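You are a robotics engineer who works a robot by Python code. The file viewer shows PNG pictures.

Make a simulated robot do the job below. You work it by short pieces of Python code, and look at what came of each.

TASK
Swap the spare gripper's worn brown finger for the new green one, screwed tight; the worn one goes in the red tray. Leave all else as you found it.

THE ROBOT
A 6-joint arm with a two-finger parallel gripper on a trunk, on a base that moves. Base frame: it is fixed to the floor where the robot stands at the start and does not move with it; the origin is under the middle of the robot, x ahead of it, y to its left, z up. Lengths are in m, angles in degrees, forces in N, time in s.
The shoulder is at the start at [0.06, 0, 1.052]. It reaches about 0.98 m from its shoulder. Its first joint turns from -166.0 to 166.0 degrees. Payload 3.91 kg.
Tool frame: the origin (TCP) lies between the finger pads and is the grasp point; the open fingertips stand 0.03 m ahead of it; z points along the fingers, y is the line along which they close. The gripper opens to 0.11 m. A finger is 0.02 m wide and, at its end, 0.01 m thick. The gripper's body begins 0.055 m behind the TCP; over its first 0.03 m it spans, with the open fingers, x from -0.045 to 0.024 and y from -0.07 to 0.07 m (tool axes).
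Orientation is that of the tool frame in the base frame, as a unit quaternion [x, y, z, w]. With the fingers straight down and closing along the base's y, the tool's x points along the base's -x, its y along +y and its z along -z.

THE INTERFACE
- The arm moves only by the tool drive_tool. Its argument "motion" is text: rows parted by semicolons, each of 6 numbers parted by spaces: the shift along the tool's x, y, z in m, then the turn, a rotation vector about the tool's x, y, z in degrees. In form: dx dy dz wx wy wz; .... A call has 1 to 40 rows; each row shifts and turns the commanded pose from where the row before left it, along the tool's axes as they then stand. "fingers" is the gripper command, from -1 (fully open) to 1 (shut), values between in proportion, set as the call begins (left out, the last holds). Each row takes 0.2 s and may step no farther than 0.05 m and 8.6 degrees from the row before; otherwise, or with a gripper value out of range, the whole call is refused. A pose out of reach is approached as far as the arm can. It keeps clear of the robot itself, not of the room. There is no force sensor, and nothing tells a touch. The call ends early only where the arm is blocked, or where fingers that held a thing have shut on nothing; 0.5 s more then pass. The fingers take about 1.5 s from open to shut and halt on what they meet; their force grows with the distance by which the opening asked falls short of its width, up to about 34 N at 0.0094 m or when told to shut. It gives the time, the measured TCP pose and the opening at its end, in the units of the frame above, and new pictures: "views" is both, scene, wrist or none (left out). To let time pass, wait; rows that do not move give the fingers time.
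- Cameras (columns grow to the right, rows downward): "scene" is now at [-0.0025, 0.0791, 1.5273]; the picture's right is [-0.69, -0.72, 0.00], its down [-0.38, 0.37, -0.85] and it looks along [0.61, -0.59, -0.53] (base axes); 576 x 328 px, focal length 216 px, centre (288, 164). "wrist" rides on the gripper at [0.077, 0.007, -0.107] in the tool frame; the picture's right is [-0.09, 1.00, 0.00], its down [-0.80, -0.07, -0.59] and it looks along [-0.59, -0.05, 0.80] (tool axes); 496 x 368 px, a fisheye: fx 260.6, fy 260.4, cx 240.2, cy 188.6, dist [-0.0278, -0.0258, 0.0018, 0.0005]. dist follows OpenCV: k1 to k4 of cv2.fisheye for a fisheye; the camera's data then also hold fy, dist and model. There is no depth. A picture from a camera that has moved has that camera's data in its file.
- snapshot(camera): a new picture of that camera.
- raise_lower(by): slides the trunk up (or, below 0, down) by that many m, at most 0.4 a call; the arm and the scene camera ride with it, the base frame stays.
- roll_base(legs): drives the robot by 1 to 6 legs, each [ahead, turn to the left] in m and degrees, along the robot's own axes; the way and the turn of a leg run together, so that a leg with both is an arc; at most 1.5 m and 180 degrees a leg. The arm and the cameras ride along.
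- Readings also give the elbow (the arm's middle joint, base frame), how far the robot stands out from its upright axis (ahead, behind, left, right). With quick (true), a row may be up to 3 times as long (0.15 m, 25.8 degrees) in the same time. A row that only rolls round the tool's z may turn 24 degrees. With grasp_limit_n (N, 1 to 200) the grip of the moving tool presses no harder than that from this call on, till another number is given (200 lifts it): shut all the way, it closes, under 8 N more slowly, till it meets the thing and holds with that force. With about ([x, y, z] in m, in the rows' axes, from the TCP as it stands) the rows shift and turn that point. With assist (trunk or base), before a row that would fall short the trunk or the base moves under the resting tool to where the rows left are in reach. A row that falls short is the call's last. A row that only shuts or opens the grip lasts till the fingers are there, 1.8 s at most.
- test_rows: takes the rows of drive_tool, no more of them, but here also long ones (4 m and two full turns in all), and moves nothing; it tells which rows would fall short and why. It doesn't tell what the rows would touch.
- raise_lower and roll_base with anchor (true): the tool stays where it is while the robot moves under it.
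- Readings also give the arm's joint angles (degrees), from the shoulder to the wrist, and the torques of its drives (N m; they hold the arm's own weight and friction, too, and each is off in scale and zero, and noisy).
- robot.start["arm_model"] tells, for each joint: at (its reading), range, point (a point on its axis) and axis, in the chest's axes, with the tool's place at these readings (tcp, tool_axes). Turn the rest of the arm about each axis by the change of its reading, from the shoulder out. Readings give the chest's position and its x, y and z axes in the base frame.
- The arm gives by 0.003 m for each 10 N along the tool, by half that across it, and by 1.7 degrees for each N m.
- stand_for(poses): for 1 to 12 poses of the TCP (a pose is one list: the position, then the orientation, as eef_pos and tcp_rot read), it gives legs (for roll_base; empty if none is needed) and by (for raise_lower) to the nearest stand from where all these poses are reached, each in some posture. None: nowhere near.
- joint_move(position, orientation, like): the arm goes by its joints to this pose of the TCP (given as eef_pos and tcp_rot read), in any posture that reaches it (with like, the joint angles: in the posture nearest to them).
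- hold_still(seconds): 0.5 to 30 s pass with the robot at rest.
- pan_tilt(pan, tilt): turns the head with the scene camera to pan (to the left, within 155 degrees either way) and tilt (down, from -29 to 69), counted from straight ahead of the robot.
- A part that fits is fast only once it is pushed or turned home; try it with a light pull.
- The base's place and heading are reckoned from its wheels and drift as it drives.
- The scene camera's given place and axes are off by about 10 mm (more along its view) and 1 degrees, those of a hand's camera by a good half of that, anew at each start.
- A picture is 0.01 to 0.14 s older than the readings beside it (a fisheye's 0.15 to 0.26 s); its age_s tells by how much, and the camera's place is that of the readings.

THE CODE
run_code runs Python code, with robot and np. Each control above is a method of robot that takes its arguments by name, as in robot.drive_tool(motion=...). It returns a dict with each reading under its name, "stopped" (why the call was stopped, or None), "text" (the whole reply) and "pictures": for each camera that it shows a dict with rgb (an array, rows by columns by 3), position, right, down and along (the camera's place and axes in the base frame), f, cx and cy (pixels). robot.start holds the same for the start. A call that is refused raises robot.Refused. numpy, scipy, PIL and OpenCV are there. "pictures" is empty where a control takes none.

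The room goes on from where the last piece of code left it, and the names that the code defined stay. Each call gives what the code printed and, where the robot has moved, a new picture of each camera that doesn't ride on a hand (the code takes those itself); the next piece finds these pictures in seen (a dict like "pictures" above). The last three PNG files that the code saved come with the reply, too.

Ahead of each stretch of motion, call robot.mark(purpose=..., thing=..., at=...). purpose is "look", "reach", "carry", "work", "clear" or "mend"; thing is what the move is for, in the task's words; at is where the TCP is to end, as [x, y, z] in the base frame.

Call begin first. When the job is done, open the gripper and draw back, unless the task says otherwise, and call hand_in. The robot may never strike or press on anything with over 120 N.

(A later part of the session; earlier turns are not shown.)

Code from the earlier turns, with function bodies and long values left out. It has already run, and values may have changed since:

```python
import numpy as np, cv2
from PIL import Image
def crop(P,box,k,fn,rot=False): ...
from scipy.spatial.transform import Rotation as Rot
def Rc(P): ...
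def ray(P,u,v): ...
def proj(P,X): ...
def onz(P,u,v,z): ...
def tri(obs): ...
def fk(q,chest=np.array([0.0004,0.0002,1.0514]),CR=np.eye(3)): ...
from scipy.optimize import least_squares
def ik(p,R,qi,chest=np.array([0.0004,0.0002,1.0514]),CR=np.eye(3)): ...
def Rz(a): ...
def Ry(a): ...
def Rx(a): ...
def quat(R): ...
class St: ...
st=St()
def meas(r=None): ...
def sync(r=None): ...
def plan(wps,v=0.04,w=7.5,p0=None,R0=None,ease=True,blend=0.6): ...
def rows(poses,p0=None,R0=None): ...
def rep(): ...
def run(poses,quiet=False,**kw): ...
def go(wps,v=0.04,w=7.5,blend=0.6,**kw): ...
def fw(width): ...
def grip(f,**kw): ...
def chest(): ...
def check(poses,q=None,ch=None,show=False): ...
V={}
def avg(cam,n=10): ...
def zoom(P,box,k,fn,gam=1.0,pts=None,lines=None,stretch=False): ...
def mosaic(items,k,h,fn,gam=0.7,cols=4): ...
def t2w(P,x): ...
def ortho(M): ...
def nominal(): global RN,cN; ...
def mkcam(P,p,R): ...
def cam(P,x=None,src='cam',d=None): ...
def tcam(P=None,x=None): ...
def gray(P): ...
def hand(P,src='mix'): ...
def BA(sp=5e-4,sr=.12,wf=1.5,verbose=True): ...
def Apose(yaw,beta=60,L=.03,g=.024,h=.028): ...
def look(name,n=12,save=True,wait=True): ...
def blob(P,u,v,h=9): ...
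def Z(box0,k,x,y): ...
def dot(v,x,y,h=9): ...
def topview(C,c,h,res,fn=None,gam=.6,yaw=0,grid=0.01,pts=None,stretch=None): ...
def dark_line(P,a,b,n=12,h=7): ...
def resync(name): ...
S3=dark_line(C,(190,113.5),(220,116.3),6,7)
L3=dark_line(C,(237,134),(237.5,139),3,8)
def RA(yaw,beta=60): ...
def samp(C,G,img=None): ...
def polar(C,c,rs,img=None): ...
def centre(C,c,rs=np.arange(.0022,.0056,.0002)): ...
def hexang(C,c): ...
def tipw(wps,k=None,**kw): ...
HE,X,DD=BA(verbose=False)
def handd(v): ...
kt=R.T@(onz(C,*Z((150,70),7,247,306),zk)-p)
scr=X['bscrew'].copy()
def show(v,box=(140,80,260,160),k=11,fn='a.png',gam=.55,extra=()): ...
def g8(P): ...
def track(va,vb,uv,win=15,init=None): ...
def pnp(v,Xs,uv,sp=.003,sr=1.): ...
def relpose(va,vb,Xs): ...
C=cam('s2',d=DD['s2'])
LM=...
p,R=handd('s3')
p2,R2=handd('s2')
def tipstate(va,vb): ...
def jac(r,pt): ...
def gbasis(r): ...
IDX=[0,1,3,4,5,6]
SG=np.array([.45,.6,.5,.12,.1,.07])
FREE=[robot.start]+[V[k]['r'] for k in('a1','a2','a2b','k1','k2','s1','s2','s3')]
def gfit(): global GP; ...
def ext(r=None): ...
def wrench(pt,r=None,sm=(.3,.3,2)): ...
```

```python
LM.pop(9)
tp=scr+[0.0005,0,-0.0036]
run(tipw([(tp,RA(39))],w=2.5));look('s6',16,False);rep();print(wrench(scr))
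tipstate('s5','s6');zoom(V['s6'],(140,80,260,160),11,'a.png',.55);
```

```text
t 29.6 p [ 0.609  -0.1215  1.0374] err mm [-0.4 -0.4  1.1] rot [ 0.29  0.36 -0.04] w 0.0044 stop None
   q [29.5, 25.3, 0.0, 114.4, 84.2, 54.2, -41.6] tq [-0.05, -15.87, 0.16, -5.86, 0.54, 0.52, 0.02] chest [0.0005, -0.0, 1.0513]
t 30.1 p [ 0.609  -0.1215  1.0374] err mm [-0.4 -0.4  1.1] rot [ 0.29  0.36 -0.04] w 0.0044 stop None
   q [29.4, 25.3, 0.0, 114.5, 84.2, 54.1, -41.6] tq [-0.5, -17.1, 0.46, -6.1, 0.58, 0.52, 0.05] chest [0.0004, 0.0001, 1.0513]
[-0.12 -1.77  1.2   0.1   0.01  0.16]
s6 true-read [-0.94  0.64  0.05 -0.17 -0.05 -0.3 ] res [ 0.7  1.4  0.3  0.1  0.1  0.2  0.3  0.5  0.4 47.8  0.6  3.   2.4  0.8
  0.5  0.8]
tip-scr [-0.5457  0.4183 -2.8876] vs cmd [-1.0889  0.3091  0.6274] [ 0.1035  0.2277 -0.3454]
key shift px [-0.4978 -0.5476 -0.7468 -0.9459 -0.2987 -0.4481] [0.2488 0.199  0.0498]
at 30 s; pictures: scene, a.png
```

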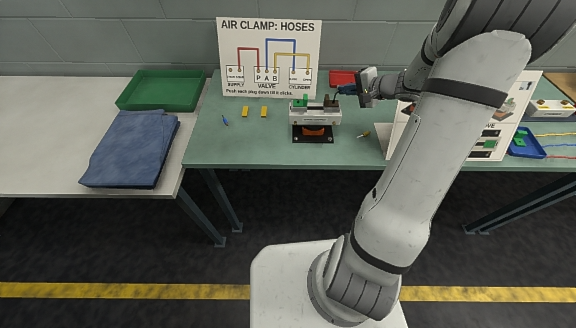

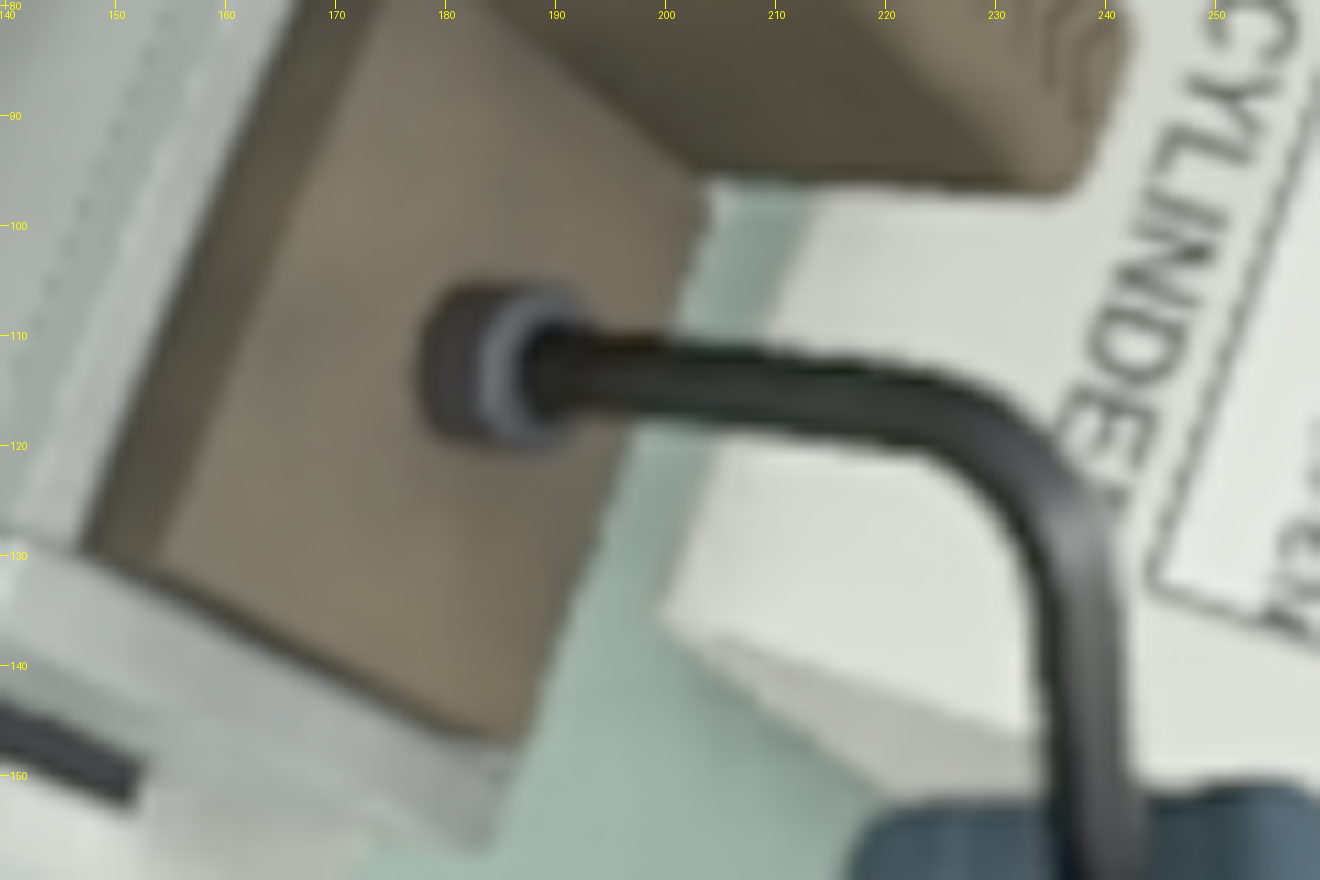

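```python
LM.pop(9)
kd=np.array([0,-.866,.5]);kt=kt-0.0022*kd
tp=st.p+st.R@kt;print((tp-scr)*1e3)
tp=tp+[0,-0.0002,-0.0015]
run(tipw([(tp+[0,0,.0005],RA(34)),(tp,RA(23))],w=2,v=0.001));look('s7',16,False);rep();print(wrench(scr))
tipstate('s4','s7');zoom(V['s7'],(140,80,260,160),11,'a.png',.55);
```

```text
[ 0.5 -0.  -1.4]
t 32.4 p [ 0.599  -0.1212  1.0338] err mm [ 0.3 -0.3 -1. ] rot [ 0.41  0.03 -0.04] w 0.0044 stop None
   q [26.9, 20.1, 0.0, 124.0, 103.7, 43.1, -48.6] tq [-1.13, -15.19, 0.36, -4.72, 0.21, 0.77, 0.04] chest [0.0006, 0.0001, 1.0513]
t 32.9 p [ 0.599  -0.1209  1.034 ] err mm [ 0.3 -0.  -0.8] rot [ 0.09  0.01 -0.15] w 0.0044 stop None
   q [26.8, 20.0, 0.0, 124.1, 103.8, 42.8, -48.9] tq [-1.18, -14.36, 0.21, -4.58, 0.04, 0.95, 0.07] chest [0.0006, -0.0, 1.0514]
[ 1.65 -3.37  2.23 -0.06  0.14  0.06]
s7 true-read [-0.64  0.36  0.11 -0.14  0.03 -0.06] res [0.3 0.  0.1 0.  0.  0.  0.1 0.1 0.3 0.5 0.  0.6 0.3 0.3 0.2]
tip-scr [ 0.1172  0.2753 -3.4413] vs cmd [-0.5218  0.5337 -0.5133] [-0.0395  0.0156 -0.229 ]
key shift px [ 0.4481 -0.5476 -0.1494 -0.7468 -0.2987 -0.3983] [-2.3881  0.1493  0.0995]
at 33 s; pictures: scene, a.png
```

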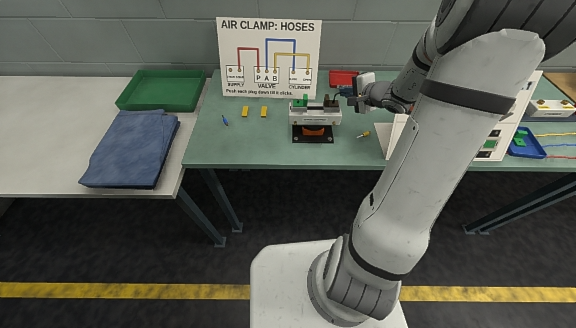

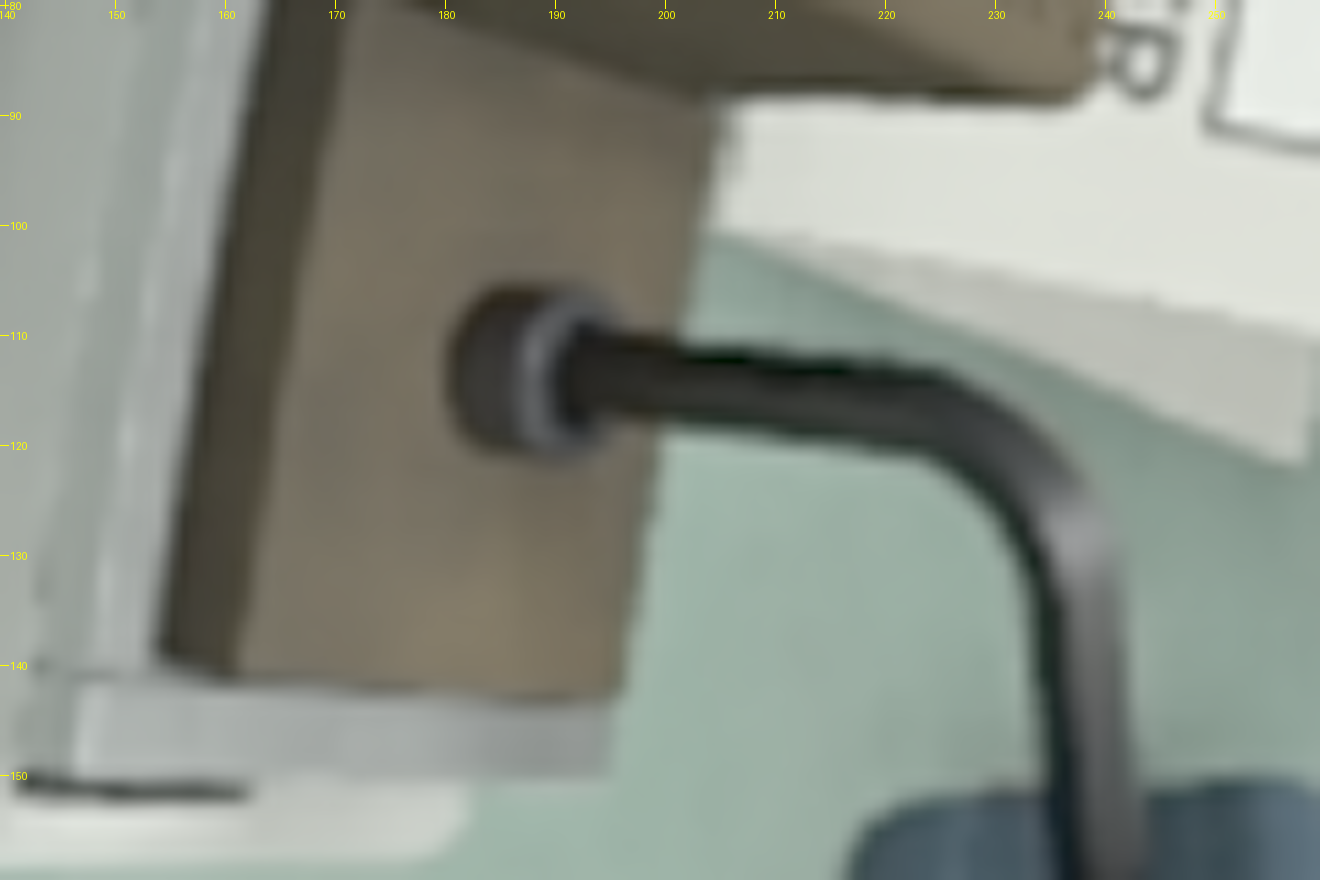

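```python
tp=tp+[0.0003,-0.0006,-0.0015]
run(tipw([(tp,RA(24))],w=2,v=0.001));look('s8',16,False);rep();print(wrench(scr))
tipstate('s4','s8');zoom(V['s8'],(140,80,260,160),11,'a.png',.55);
```

```text
t 33.6 p [ 0.5999 -0.1203  1.0332] err mm [ 0.2  1.3 -0.1] rot [ 0.52 -0.21 -0.16] w 0.0044 stop None
   q [27.1, 20.5, 0.0, 123.6, 102.5, 43.8, -48.3] tq [0.02, -13.79, 0.36, -5.22, 0.09, 0.26, 0.01] chest [0.0004, 0.0001, 1.0514]
t 34.1 p [ 0.5999 -0.1204  1.0332] err mm [ 0.2  1.2 -0.1] rot [ 0.52 -0.21 -0.16] w 0.0044 stop None
   q [27.1, 20.5, 0.0, 123.5, 102.4, 43.9, -48.3] tq [-0.02, -13.89, 0.35, -5.08, 0.11, 0.24, -0.05] chest [0.0004, 0.0002, 1.0514]
[ 0.37 -0.85  3.69 -0.03  0.05  0.01]
s8 true-read [-0.98 -0.08  0.87 -0.17  0.08 -0.09] res [0.2 0.2 0.1 0.  0.  0.1 0.1 0.1 0.2 0.3 0.3 0.2 0.  0.3 0.2]
tip-scr [ 0.1435  0.2276 -3.5034] vs cmd [-0.8668  0.8353  0.7051] [ 0.2718 -0.1009 -0.1972]
key shift px [ 0.1991 -0.5476 -0.2987 -0.8463 -0.3485 -0.697 ] [-2.2886  0.1493  0.0995]
at 34 s; pictures: scene, a.png
```

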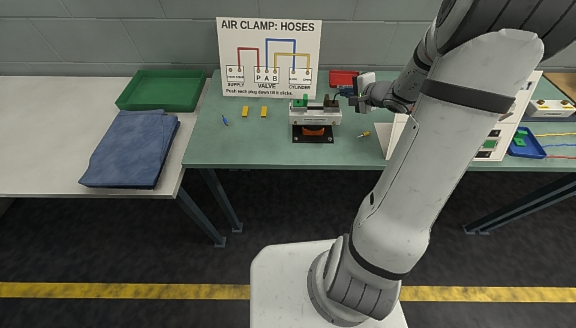

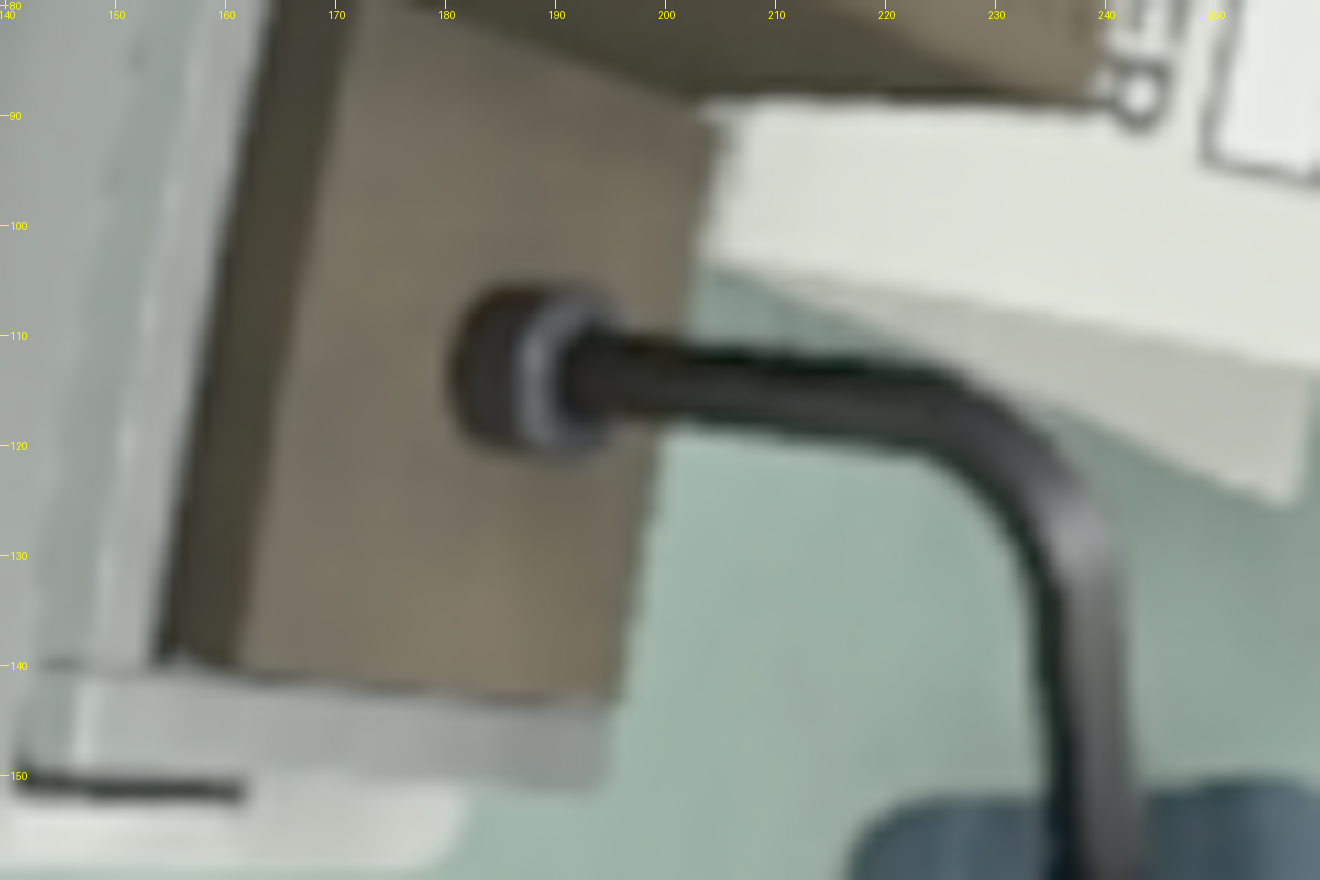

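```python
robot.mark(purpose='work',thing='hex key: regrip it from above while it stands in the socket',at=list(st.p))
grip(fw(0.0125));look('s9',16,False);rep();print(wrench(scr))
a=zoom(V['s8'],(160,85,290,255),6,None,.55);b=zoom(V['s9'],(160,85,290,255),6,None,.55)
def side(ims,fn):
    M=Image.new('RGB',(sum(i.width for i in ims),max(i.height for i in ims)));x=0
    for i in ims: M.paste(i,(x,0));x+=i.width
    M.save(fn)
side([a,b],'a.png')
```

```text
t 34.7 p [ 0.5995 -0.1207  1.0332] err mm [-0.2  0.9 -0.1] rot [-0.01  0.02 -0.17] w 0.0123 stop None
   q [27.0, 20.5, 0.0, 123.6, 102.6, 43.5, -48.8] tq [-0.21, -15.81, 0.43, -6.68, 0.49, 0.55, 0.16] chest [0.0005, 0.0002, 1.0513]
t 35.2 p [ 0.5997 -0.1207  1.0334] err mm [0.  0.9 0.1] rot [-0.01  0.02 -0.17] w 0.0123 stop None
   q [27.0, 20.5, 0.0, 123.6, 102.6, 43.5, -48.8] tq [0.47, -15.77, 0.46, -6.67, 0.56, 0.63, 0.12] chest [0.0005, 0.0002, 1.0513]
[ 0.17  0.04 -0.08 -0.07 -0.05  0.03]
at 35 s; pictures: scene, a.png
```

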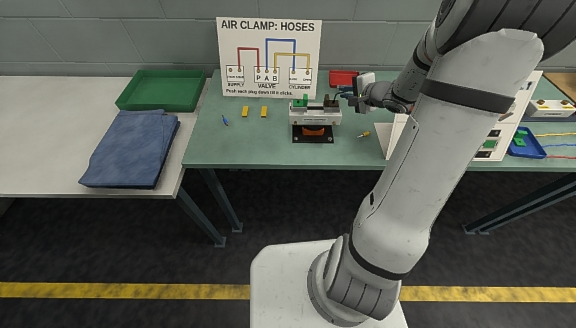

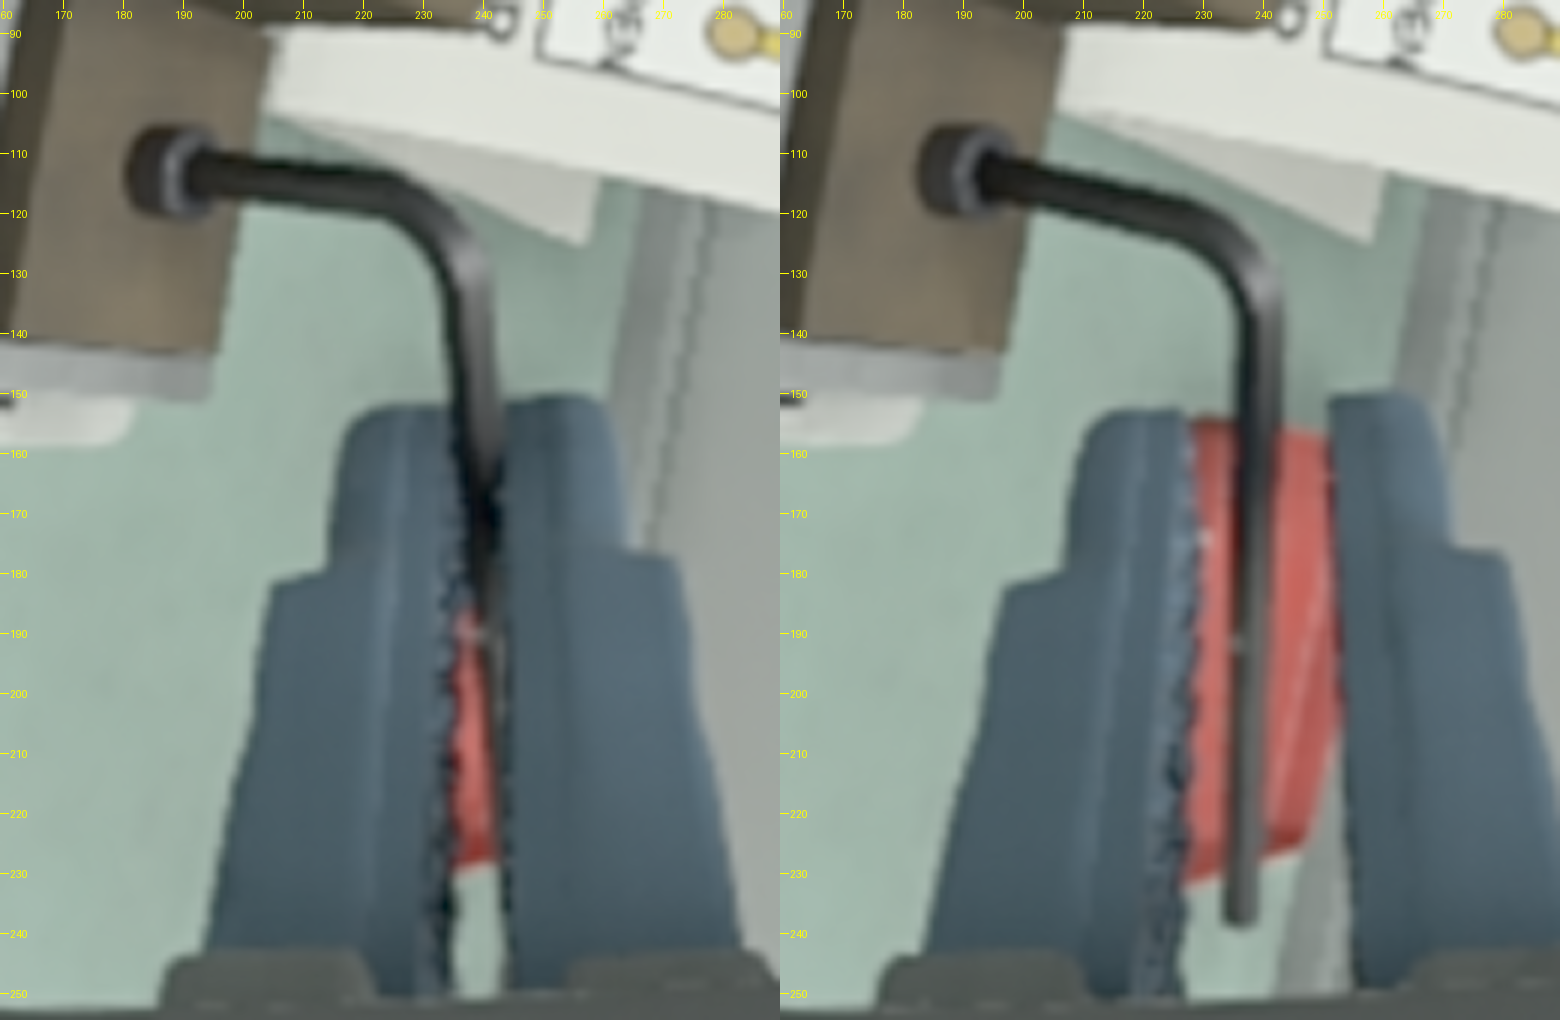

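```python
relpose('s8','s9',LM)
p8,R8=handd('s8');tip8=p8+R8@kt
K8=np.c_[R8[:,0],np.cross(-R8@kd,R8[:,0]),-R8@kd]
def keyfit(v,sa,sb,la,lb,end,Ls=0.0330,Ll=0.0935):
    C=cam(v,d=DD[v]);So=dark_line(C,sa,sb,6,7)[:,:2];Lo=dark_line(C,la,lb,8,6)[:,:2]
    def dist(curve,pts):
        o=[]
        for q in pts:
            i=min(np.argmin(np.linalg.norm(curve-q,axis=1)),len(curve)-2);t=curve[i+1]-curve[i];t/=np.linalg.norm(t);e=q-curve[i];o.append(t[0]*e[1]-t[1]*e[0])
        return np.array(o)
    def f(x):
        K=K8@Rot.from_rotvec(x,degrees=True).as_matrix();o=tip8+[0,0,.0015];W=lambda a:o+(np.array(a)-[0,0,.0015])@K.T
        s=proj(C,W(np.linspace([0,0,0],[0,0,Ls],40)));l=proj(C,W(np.linspace([0,0,Ls],[-Ll,0,Ls],80)))
        return np.r_[dist(s,So),dist(l,Lo),l[-1]-end,x*.03]
    r=least_squares(f,np.zeros(3),loss='soft_l1',f_scale=.3);print(v,r.x,np.round(r.fun,1));return K8@Rot.from_rotvec(r.x,degrees=True).as_matrix()
K9=keyfit('s9',(200,114.8),(224,120.6),(239.3,140),(236.2,236),(236,239))
print(tip8,K8,K9,sep='\n')
```

```text
s9 true-read [-0.76 -0.05 -0.38 -0.15  0.02 -0.05] res [0.1 0.2 0.2 0.1 0.  0.1 0.1 0.  0.5 0.2 0.2 0.2 0.1 0.3 0.1]
s9 [ 4.4442 -6.6482 -0.5828] [-0.2 -0.1 -0.   0.1  0.3  0.6 -0.1 -0.2  0.1 -0.2 -0.2 -0.3  1.7 -0.1
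  0.  -0.1  0.1 -0.2 -0. ]
[ 0.6051 -0.0826  0.9891]
[[-0.4036 -0.9149 -0.0018]
 [ 0.9149 -0.4036 -0.0047]
 [ 0.0036 -0.0035  1.    ]]
[[-0.3877 -0.9145  0.1153]
 [ 0.9141 -0.3975 -0.0799]
 [ 0.1189  0.0744  0.9901]]
at 35 s; pictures: none, as the robot has not moved
```

```python
resync('s9')
def RV(yaw,droop=0): return RA(yaw,0)@Ry(droop)
dr=6.6;Rg=RV(23.6,dr);print(Rg)
assert Rg[2,0]>0
ax=scr+[0.0001,0.0002,0]
kv=np.array([0.045,0,0.0235+0.033])
tipd=ax+[0,0,-0.002]+Rg@np.array([0,0,.0015])
gl=np.array([0,0,0.0235]);Gp=tipd-Rg@kv+Rg@gl
ps=tipw([(Gp,Rg)],k=gl,w=7);check(ps)
robot.mark(purpose='reach',thing='hex key, long arm from above',at=list(ps[-1][0]))
run(ps,fingers=fw(0.028));look('v1',16,False);rep()
def keylines(C,p,R,k):
    t=p+R@k;c=t-0.033*R[:,2];e=c-0.0935*R[:,0];return [proj(C,np.r_[np.linspace(t,c,5),np.linspace(c,e,12)])]
C=cam('v1');zoom(C,(170,40,310,255),6,'a.png',.55,pts=[proj(C,scr)],lines=keylines(C,*hand(V['v1']),kv));
```

```text
[[-0.3977  0.9164 -0.046 ]
 [ 0.9103  0.4003  0.1053]
 [ 0.1149  0.     -0.9934]]
ik err 0.0000 margin [137.  86.  99.  25.  67.  47. 123.] last [15. 32.  0. 84.  6. 68. 49.] maxstep 16.2
t 37.6 p [ 0.6244 -0.1305  1.0388] err mm [-1.1 -1.2 -1.2] rot [0.   0.11 0.11] w 0.0281 stop None
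   q [14.8, 32.1, 0.0, 83.6, 5.5, 68.5, 49.3] tq [-0.2, -20.46, 0.13, -7.81, 0.16, -0.02, 0.05] chest [0.0005, 0.0002, 1.0514]
t 38.1 p [ 0.6246 -0.1302  1.0388] err mm [-0.9 -0.9 -1.2] rot [ 0.04 -0.06  0.19] w 0.0281 stop None
   q [14.8, 32.1, 0.0, 83.7, 5.6, 68.4, 49.3] tq [0.72, -21.12, 0.54, -7.82, 0.2, -0.04, 0.02] chest [0.0006, 0.0002, 1.0513]
at 38 s; pictures: scene, a.png
```

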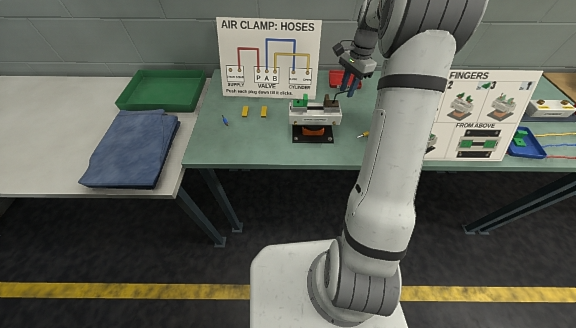

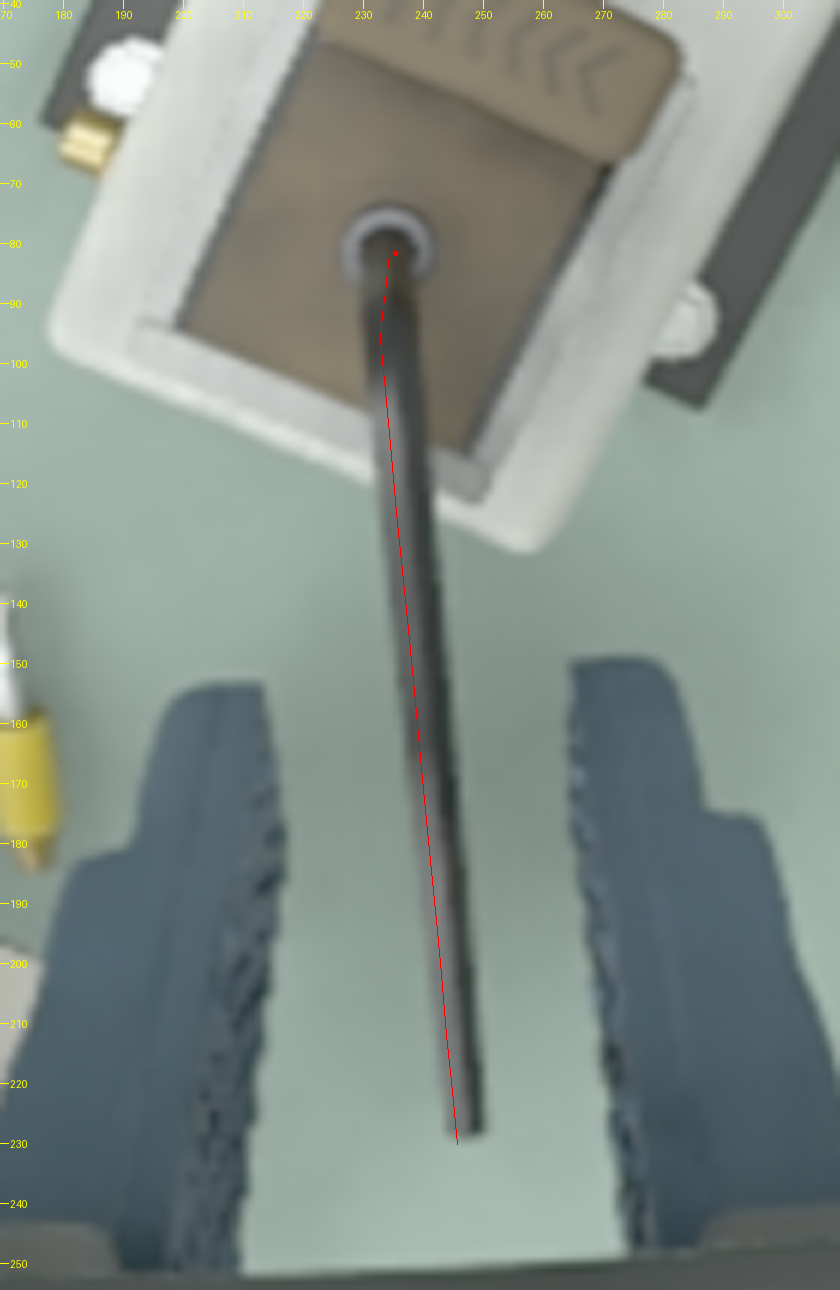

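```python
def headpos(v,guess=None):
    C=cam(v);c=centre(C,scr if guess is None else guess);p,R=hand(V[v]);return c,R.T@(c-p),proj(C,c)
resync('v1');C=cam('v1');h=onz(C,234.0,80.9,scr[2]);hl=st.R.T@(h-st.p);print(h,hl)
kv=np.array([hl[0],0,hl[2]+0.0035]);kp=kv-[0,0,.0015]
robot.mark(purpose='work',thing='loosen the screw with the hex key',at=list(st.p))
grip(1);print(wrench(scr))
piv=h+[0,0,-0.002]
run(tipw([(piv,RV(26))],k=kp,w=3));look('v2',16,False);rep();print(wrench(scr))
C=cam('v2');zoom(C,(170,40,310,255),6,'a.png',.55,pts=[proj(C,scr)],lines=keylines(C,*hand(V['v2']),kv));
```

```text
[ 0.604  -0.0825  0.9926] [ 0.0466 -0.      0.0522]
t 39.1 p [ 0.6259 -0.1303  1.0402] err mm [0.9 0.1 1.1] rot [ 0.01 -0.02  0.09] w 0.0037 stop None
   q [14.7, 32.1, 0.0, 83.6, 5.6, 68.5, 49.3] tq [0.07, -20.09, 0.54, -7.34, 0.13, 0.0, 0.04] chest [0.0006, 0.0002, 1.0514]
[ 0.23 -0.45  1.09  0.1  -0.01  0.02]
t 40.2 p [ 0.6256 -0.1232  1.047 ] err mm [1.2 1.2 2.2] rot [0.22 0.13 0.24] w 0.0037 stop None
   q [12.4, 29.6, 0.0, 86.4, 0.2, 64.1, 51.4] tq [0.28, -19.4, 0.41, -7.99, 0.28, -0.11, 0.02] chest [0.0004, 0.0003, 1.0514]
t 40.7 p [ 0.6256 -0.1234  1.0467] err mm [1.2 1.  1.9] rot [0.22 0.13 0.24] w 0.0037 stop None
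   q [12.4, 29.7, 0.0, 86.4, 0.3, 64.2, 51.3] tq [0.01, -19.31, 0.38, -8.08, 0.19, -0.34, 0.07] chest [0.0005, 0.0002, 1.0514]
[-1.21 -0.37  0.99  0.04 -0.06  0.  ]
at 41 s; pictures: scene, a.png
```

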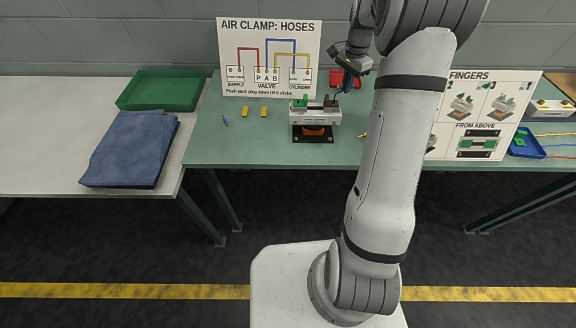

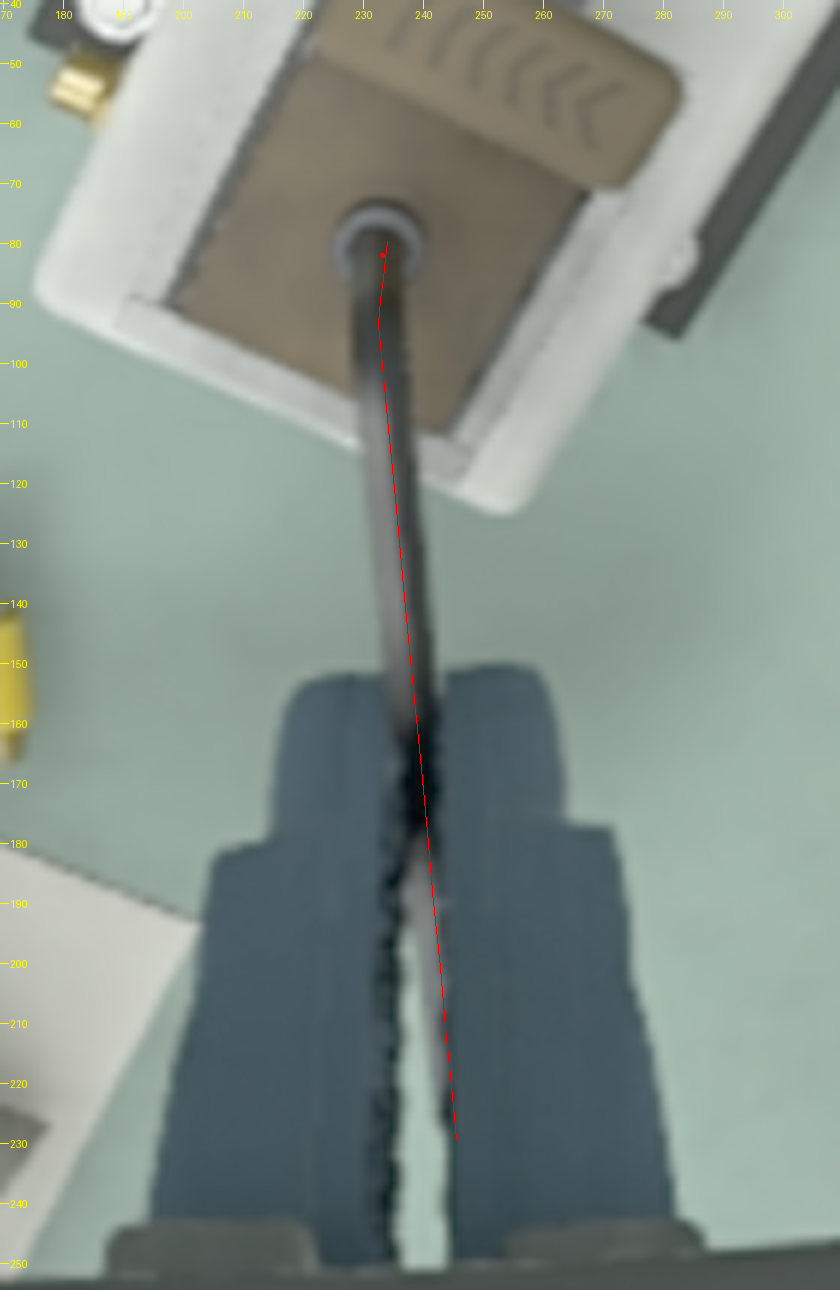

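```python
kv=np.array([0.0466,-0.0008,0.0557]);kp=kv-[0,0,.0015]
piv=st.p+st.R@kp;yaw=26.
def turn(to,dz=0.,w=8.,dxy=(0,0),**kw):
    global yaw,piv
    n=max(1,int(np.ceil(abs(to-yaw)/w)));wt=np.ones(n)
    if n>3: wt=np.r_[.5,np.ones(n-1),.5]
    fr=np.cumsum(wt)/wt.sum();d=np.r_[dxy,dz];ps=[]
    for f in fr: R=RV(yaw+f*(to-yaw));ps.append((piv+f*d-R@kp,R))
    run(ps,quiet=True,**kw);yaw=to;piv=piv+d;return state()
def state():
    p,R=meas();t=p+R@kp;w=wrench(t)
    print('t %.1f yaw %.0f lag %.1f'%(st.r['clock'],yaw,np.degrees(Rot.from_matrix(R@st.R.T).as_rotvec()[2])),'piv-scr',np.round((piv-scr)*1e3,1),'read',np.round((t-scr)*1e3,1),'W',w,'q7',st.r['joint angles'][6],st.r['joint torques'][6],'g',st.r['gripper_width'],st.r['stopped']);return w
turn(31,-0.001,w=3)
for y in (36,41,46,51,56):
    w=turn(y,w=2.5)
    if abs(w[5])>1.2 or st.r['gripper_width']>0.006: break
look('v3',12,False);C=cam('v3');zoom(C,(170,40,310,255),6,'a.png',.55,pts=[proj(C,scr)],lines=keylines(C,*hand(V['v3']),kv));
```

```text
t 41.4 yaw 31 lag -0.1 piv-scr [-1.7 -0.1 -3. ] read [-1.2 -1.  -0.4] W [-0.29 -1.52  3.08 -0.03 -0.13  0.09] q7 46.9 0.15 g 0.0037 None
t 42.1 yaw 36 lag -0.0 piv-scr [-1.7 -0.1 -3. ] read [-0.3  1.4 -1. ] W [-1.02 -0.99  0.62  0.15 -0.18 -0.02] q7 42.1 0.07 g 0.0037 None
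t 42.9 yaw 41 lag 0.2 piv-scr [-1.7 -0.1 -3. ] read [-1.9  1.4 -1.7] W [-0.16 -0.87  2.77 -0.08 -0.1   0.01] q7 37.3 0.05 g 0.0037 None
t 43.7 yaw 46 lag 0.2 piv-scr [-1.7 -0.1 -3. ] read [-0.3  0.5 -1. ] W [ 1.45 -2.72  3.51  0.28 -0.03 -0.  ] q7 32.2 0.07 g 0.0037 None
t 44.4 yaw 51 lag -0.0 piv-scr [-1.7 -0.1 -3. ] read [-1.1  0.1 -0.7] W [ 0.73 -0.68  2.88  0.   -0.09 -0.02] q7 27.8 0.0 g 0.0037 None
t 45.1 yaw 56 lag 0.2 piv-scr [-1.7 -0.1 -3. ] read [-2.   1.1 -0.3] W [-0.16 -1.94  0.87 -0.12 -0.18 -0.07] q7 23.5 0.02 g 0.0037 None
at 46 s; pictures: scene, a.png
```

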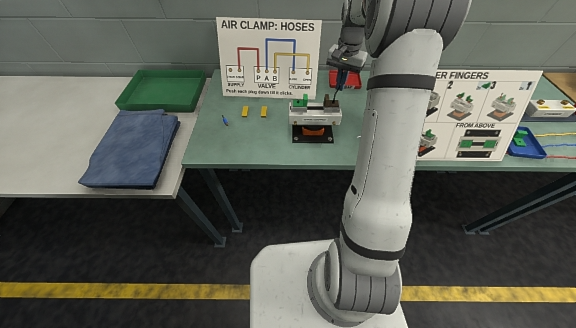

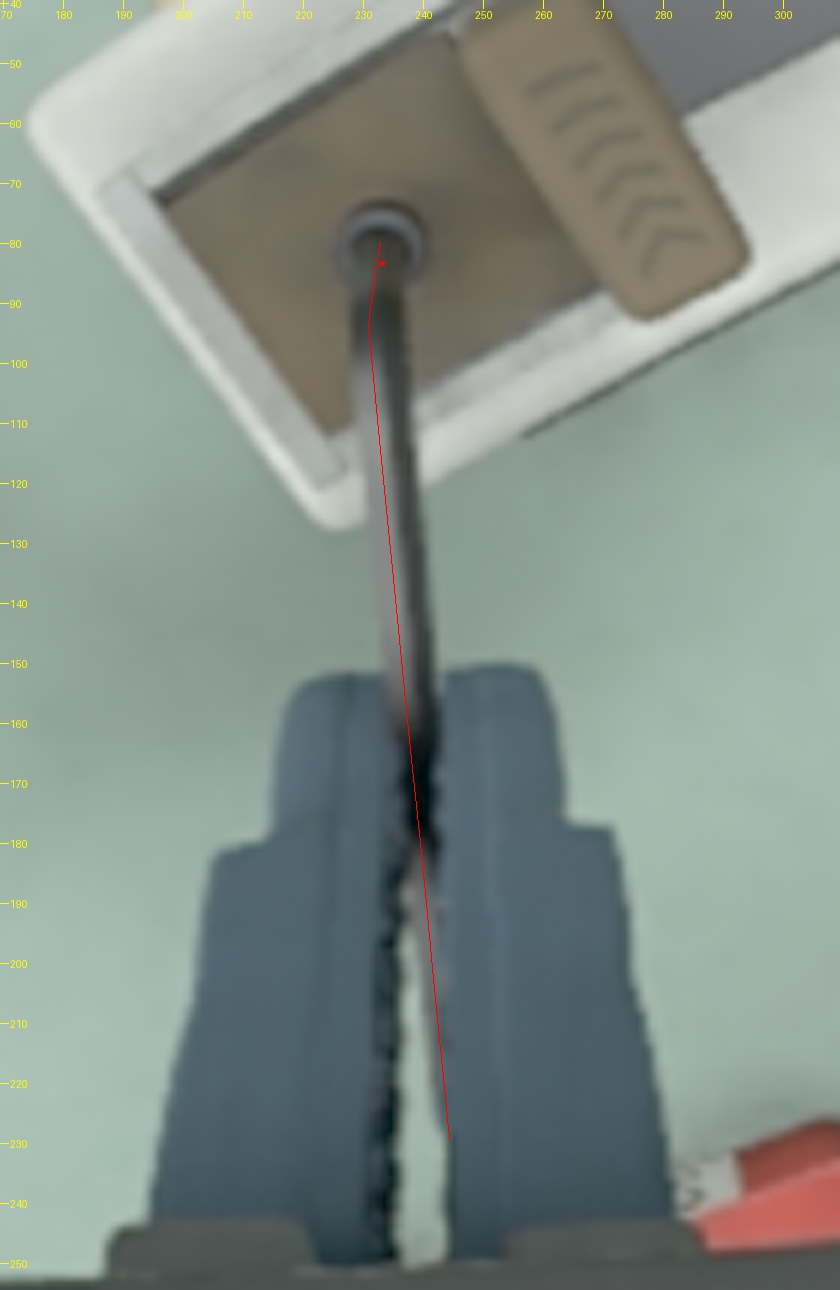

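```python
robot.mark(purpose='work',thing='unscrew the screw with the hex key',at=list(piv-RV(240)@kp))
for y,d in ((100,(0,-.0003)),(150,(0,0)),(195,(0,0)),(240,(0,0))):
    w=turn(y,dxy=d)
    if abs(w[5])>1.0 or np.abs(w[:3]).max()>10 or st.r['stopped']: break
look('v4',12,False);state();C=cam('v4');zoom(C,(170,40,310,255),6,'a.png',.55,pts=[proj(C,scr)],lines=keylines(C,*hand(V['v4']),kv));
```

```text
t 47.4 yaw 100 lag 0.6 piv-scr [-1.7 -0.4 -3. ] read [ 0.4  1.2 -2.2] W [-1.55 -2.52  0.64  0.01 -0.01  0.03] q7 -17.4 0.14 g 0.0037 None
t 49.3 yaw 150 lag 0.2 piv-scr [-1.7 -0.4 -3. ] read [-0.5  1.4 -1.4] W [ 0.6  -0.46  0.54  0.16  0.01  0.12] q7 -64.5 0.17 g 0.0037 None
t 51.1 yaw 195 lag 0.1 piv-scr [-1.7 -0.4 -3. ] read [-0.7  1.  -1.4] W [ 0.54  0.46 -0.29 -0.08 -0.02  0.03] q7 -109.5 0.06 g 0.0037 None
t 52.8 yaw 240 lag 0.1 piv-scr [-1.7 -0.4 -3. ] read [-0.4  0.7 -2.1] W [ 0.21 -0.14 -0.28  0.15 -0.06  0.01] q7 -157.1 0.03 g 0.0037 None
t 53.3 yaw 240 lag 0.1 piv-scr [-1.7 -0.4 -3. ] read [-0.4  0.6 -2.1] W [-0.43 -0.35  1.18  0.28 -0.06  0.11] q7 -157.1 0.11 g 0.0037 None
at 53 s; pictures: scene, a.png
```

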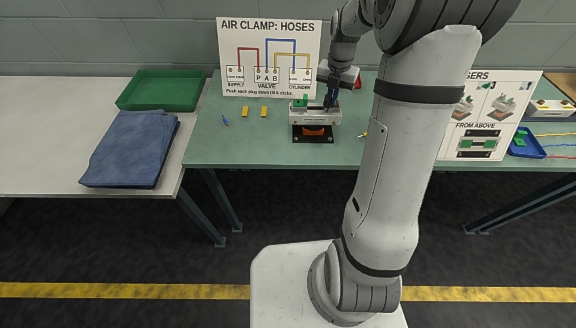

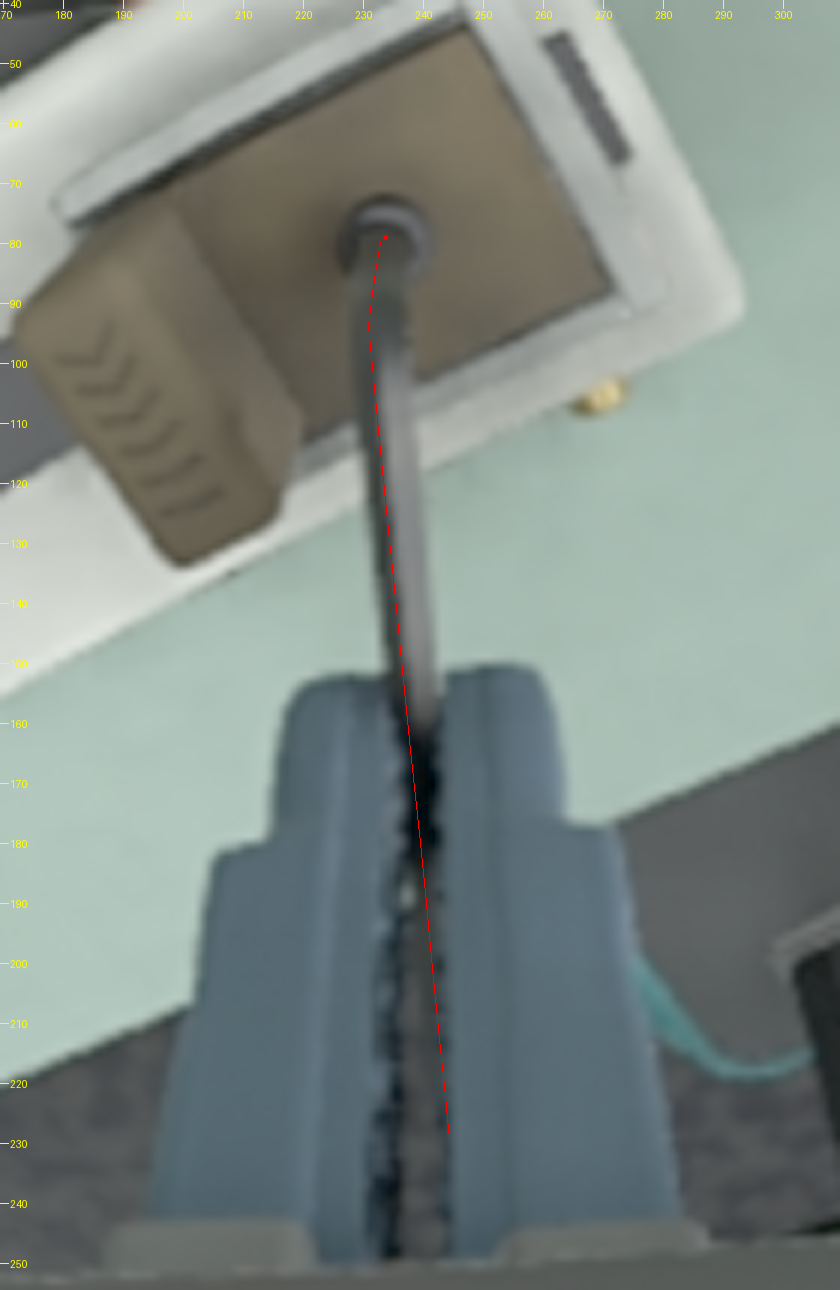

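```python
def patch(C,c,res,n,img):
    a=(np.arange(n)-(n-1)/2)*res;gx,gy=np.meshgrid(a,a,indexing='ij');uv=proj(C,np.c_[gx.ravel(),gy.ravel(),np.zeros(n*n)]+c).astype(np.float32)
    return cv2.remap(img,uv[:,0].reshape(n,n),uv[:,1].reshape(n,n),cv2.INTER_CUBIC),uv
def lg(P):
    if 'lg' not in P: P['lg']=np.sqrt(P.get('f32',P['rgb']).astype(np.float32)+4)
    return P['lg']
def valid(P,uv):
    w=P['r']['gripper_width'];u,v=uv[:,0],uv[:,1]
    ok=(u>3)&(u<492)&(v>2)&(v<238)&(np.hypot(u-247,v-184)<255)
    if 'hm' not in P:
        m=np.zeros((368,496),np.uint8);T=tcam()
        for s in(-1,1):
            pts=[[x,s*(w/2+y),z] for x in(-.011,.011) for y,z in((-.001,.031),(.011,.031),(.016,.008),(.016,-.055),(-.001,-.055))]
            cv2.fillConvexPoly(m,cv2.convexHull(proj(T,np.array(pts)).round().astype(np.int32)),1)
        if w<.006: cv2.line(m,(233,78),(245,235),1,12)
        P['hm']=m
    return ok&(P['hm'][v.clip(0,367).astype(int),u.clip(0,495).astype(int)]==0)
def match(Xp,va,v,n=33,m=8,thr=.88):
    Ca=cam(va,d=DD.get(va));Cb=cam(v,d=DD.get(v));res=np.linalg.norm(Xp-Ca['position'])/260/2
    A,_=patch(Ca,Xp,res,n,lg(V[va]));B,uv=patch(Cb,Xp,res,n+2*m,lg(V[v]))
    if valid(V[v],uv.reshape(n+2*m,n+2*m,2)[m:-m,m:-m].reshape(-1,2)).mean()<.995: return None
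    S=cv2.matchTemplate(B,A,cv2.TM_CCOEFF_NORMED);i,j=np.unravel_index(S.argmax(),S.shape)
    if S[i,j]<thr or min(i,j)==0 or max(i,j)==2*m: return None
    g=np.array([S[i+1,j]-S[i-1,j],S[i,j+1]-S[i,j-1]])/2;hxy=(S[i+1,j+1]+S[i-1,j-1]-S[i+1,j-1]-S[i-1,j+1])/4
    H=np.array([[S[i+1,j]+S[i-1,j]-2*S[i,j],hxy],[hxy,S[i,j+1]+S[i,j-1]-2*S[i,j]]]);d=(-np.linalg.solve(H,g)).clip(-1,1)
    return proj(Cb,Xp+np.r_[(np.array([i,j])+d-m)*res,0])
topview(cam('a2b',d=DD['a2b']),np.array([0.61,-0.02,0.966]),.11,.0002,'a.png',gam=.8)
side([Image.fromarray(V[k]['rgb'][:260]).resize((744,390)) for k in('v2','v3')],'b.png')
Image.fromarray(V['v4']['rgb'][:260]).resize((1488,780)).save('c.png')
```

```text
at 53 s; pictures: a.png, b.png, c.png
```

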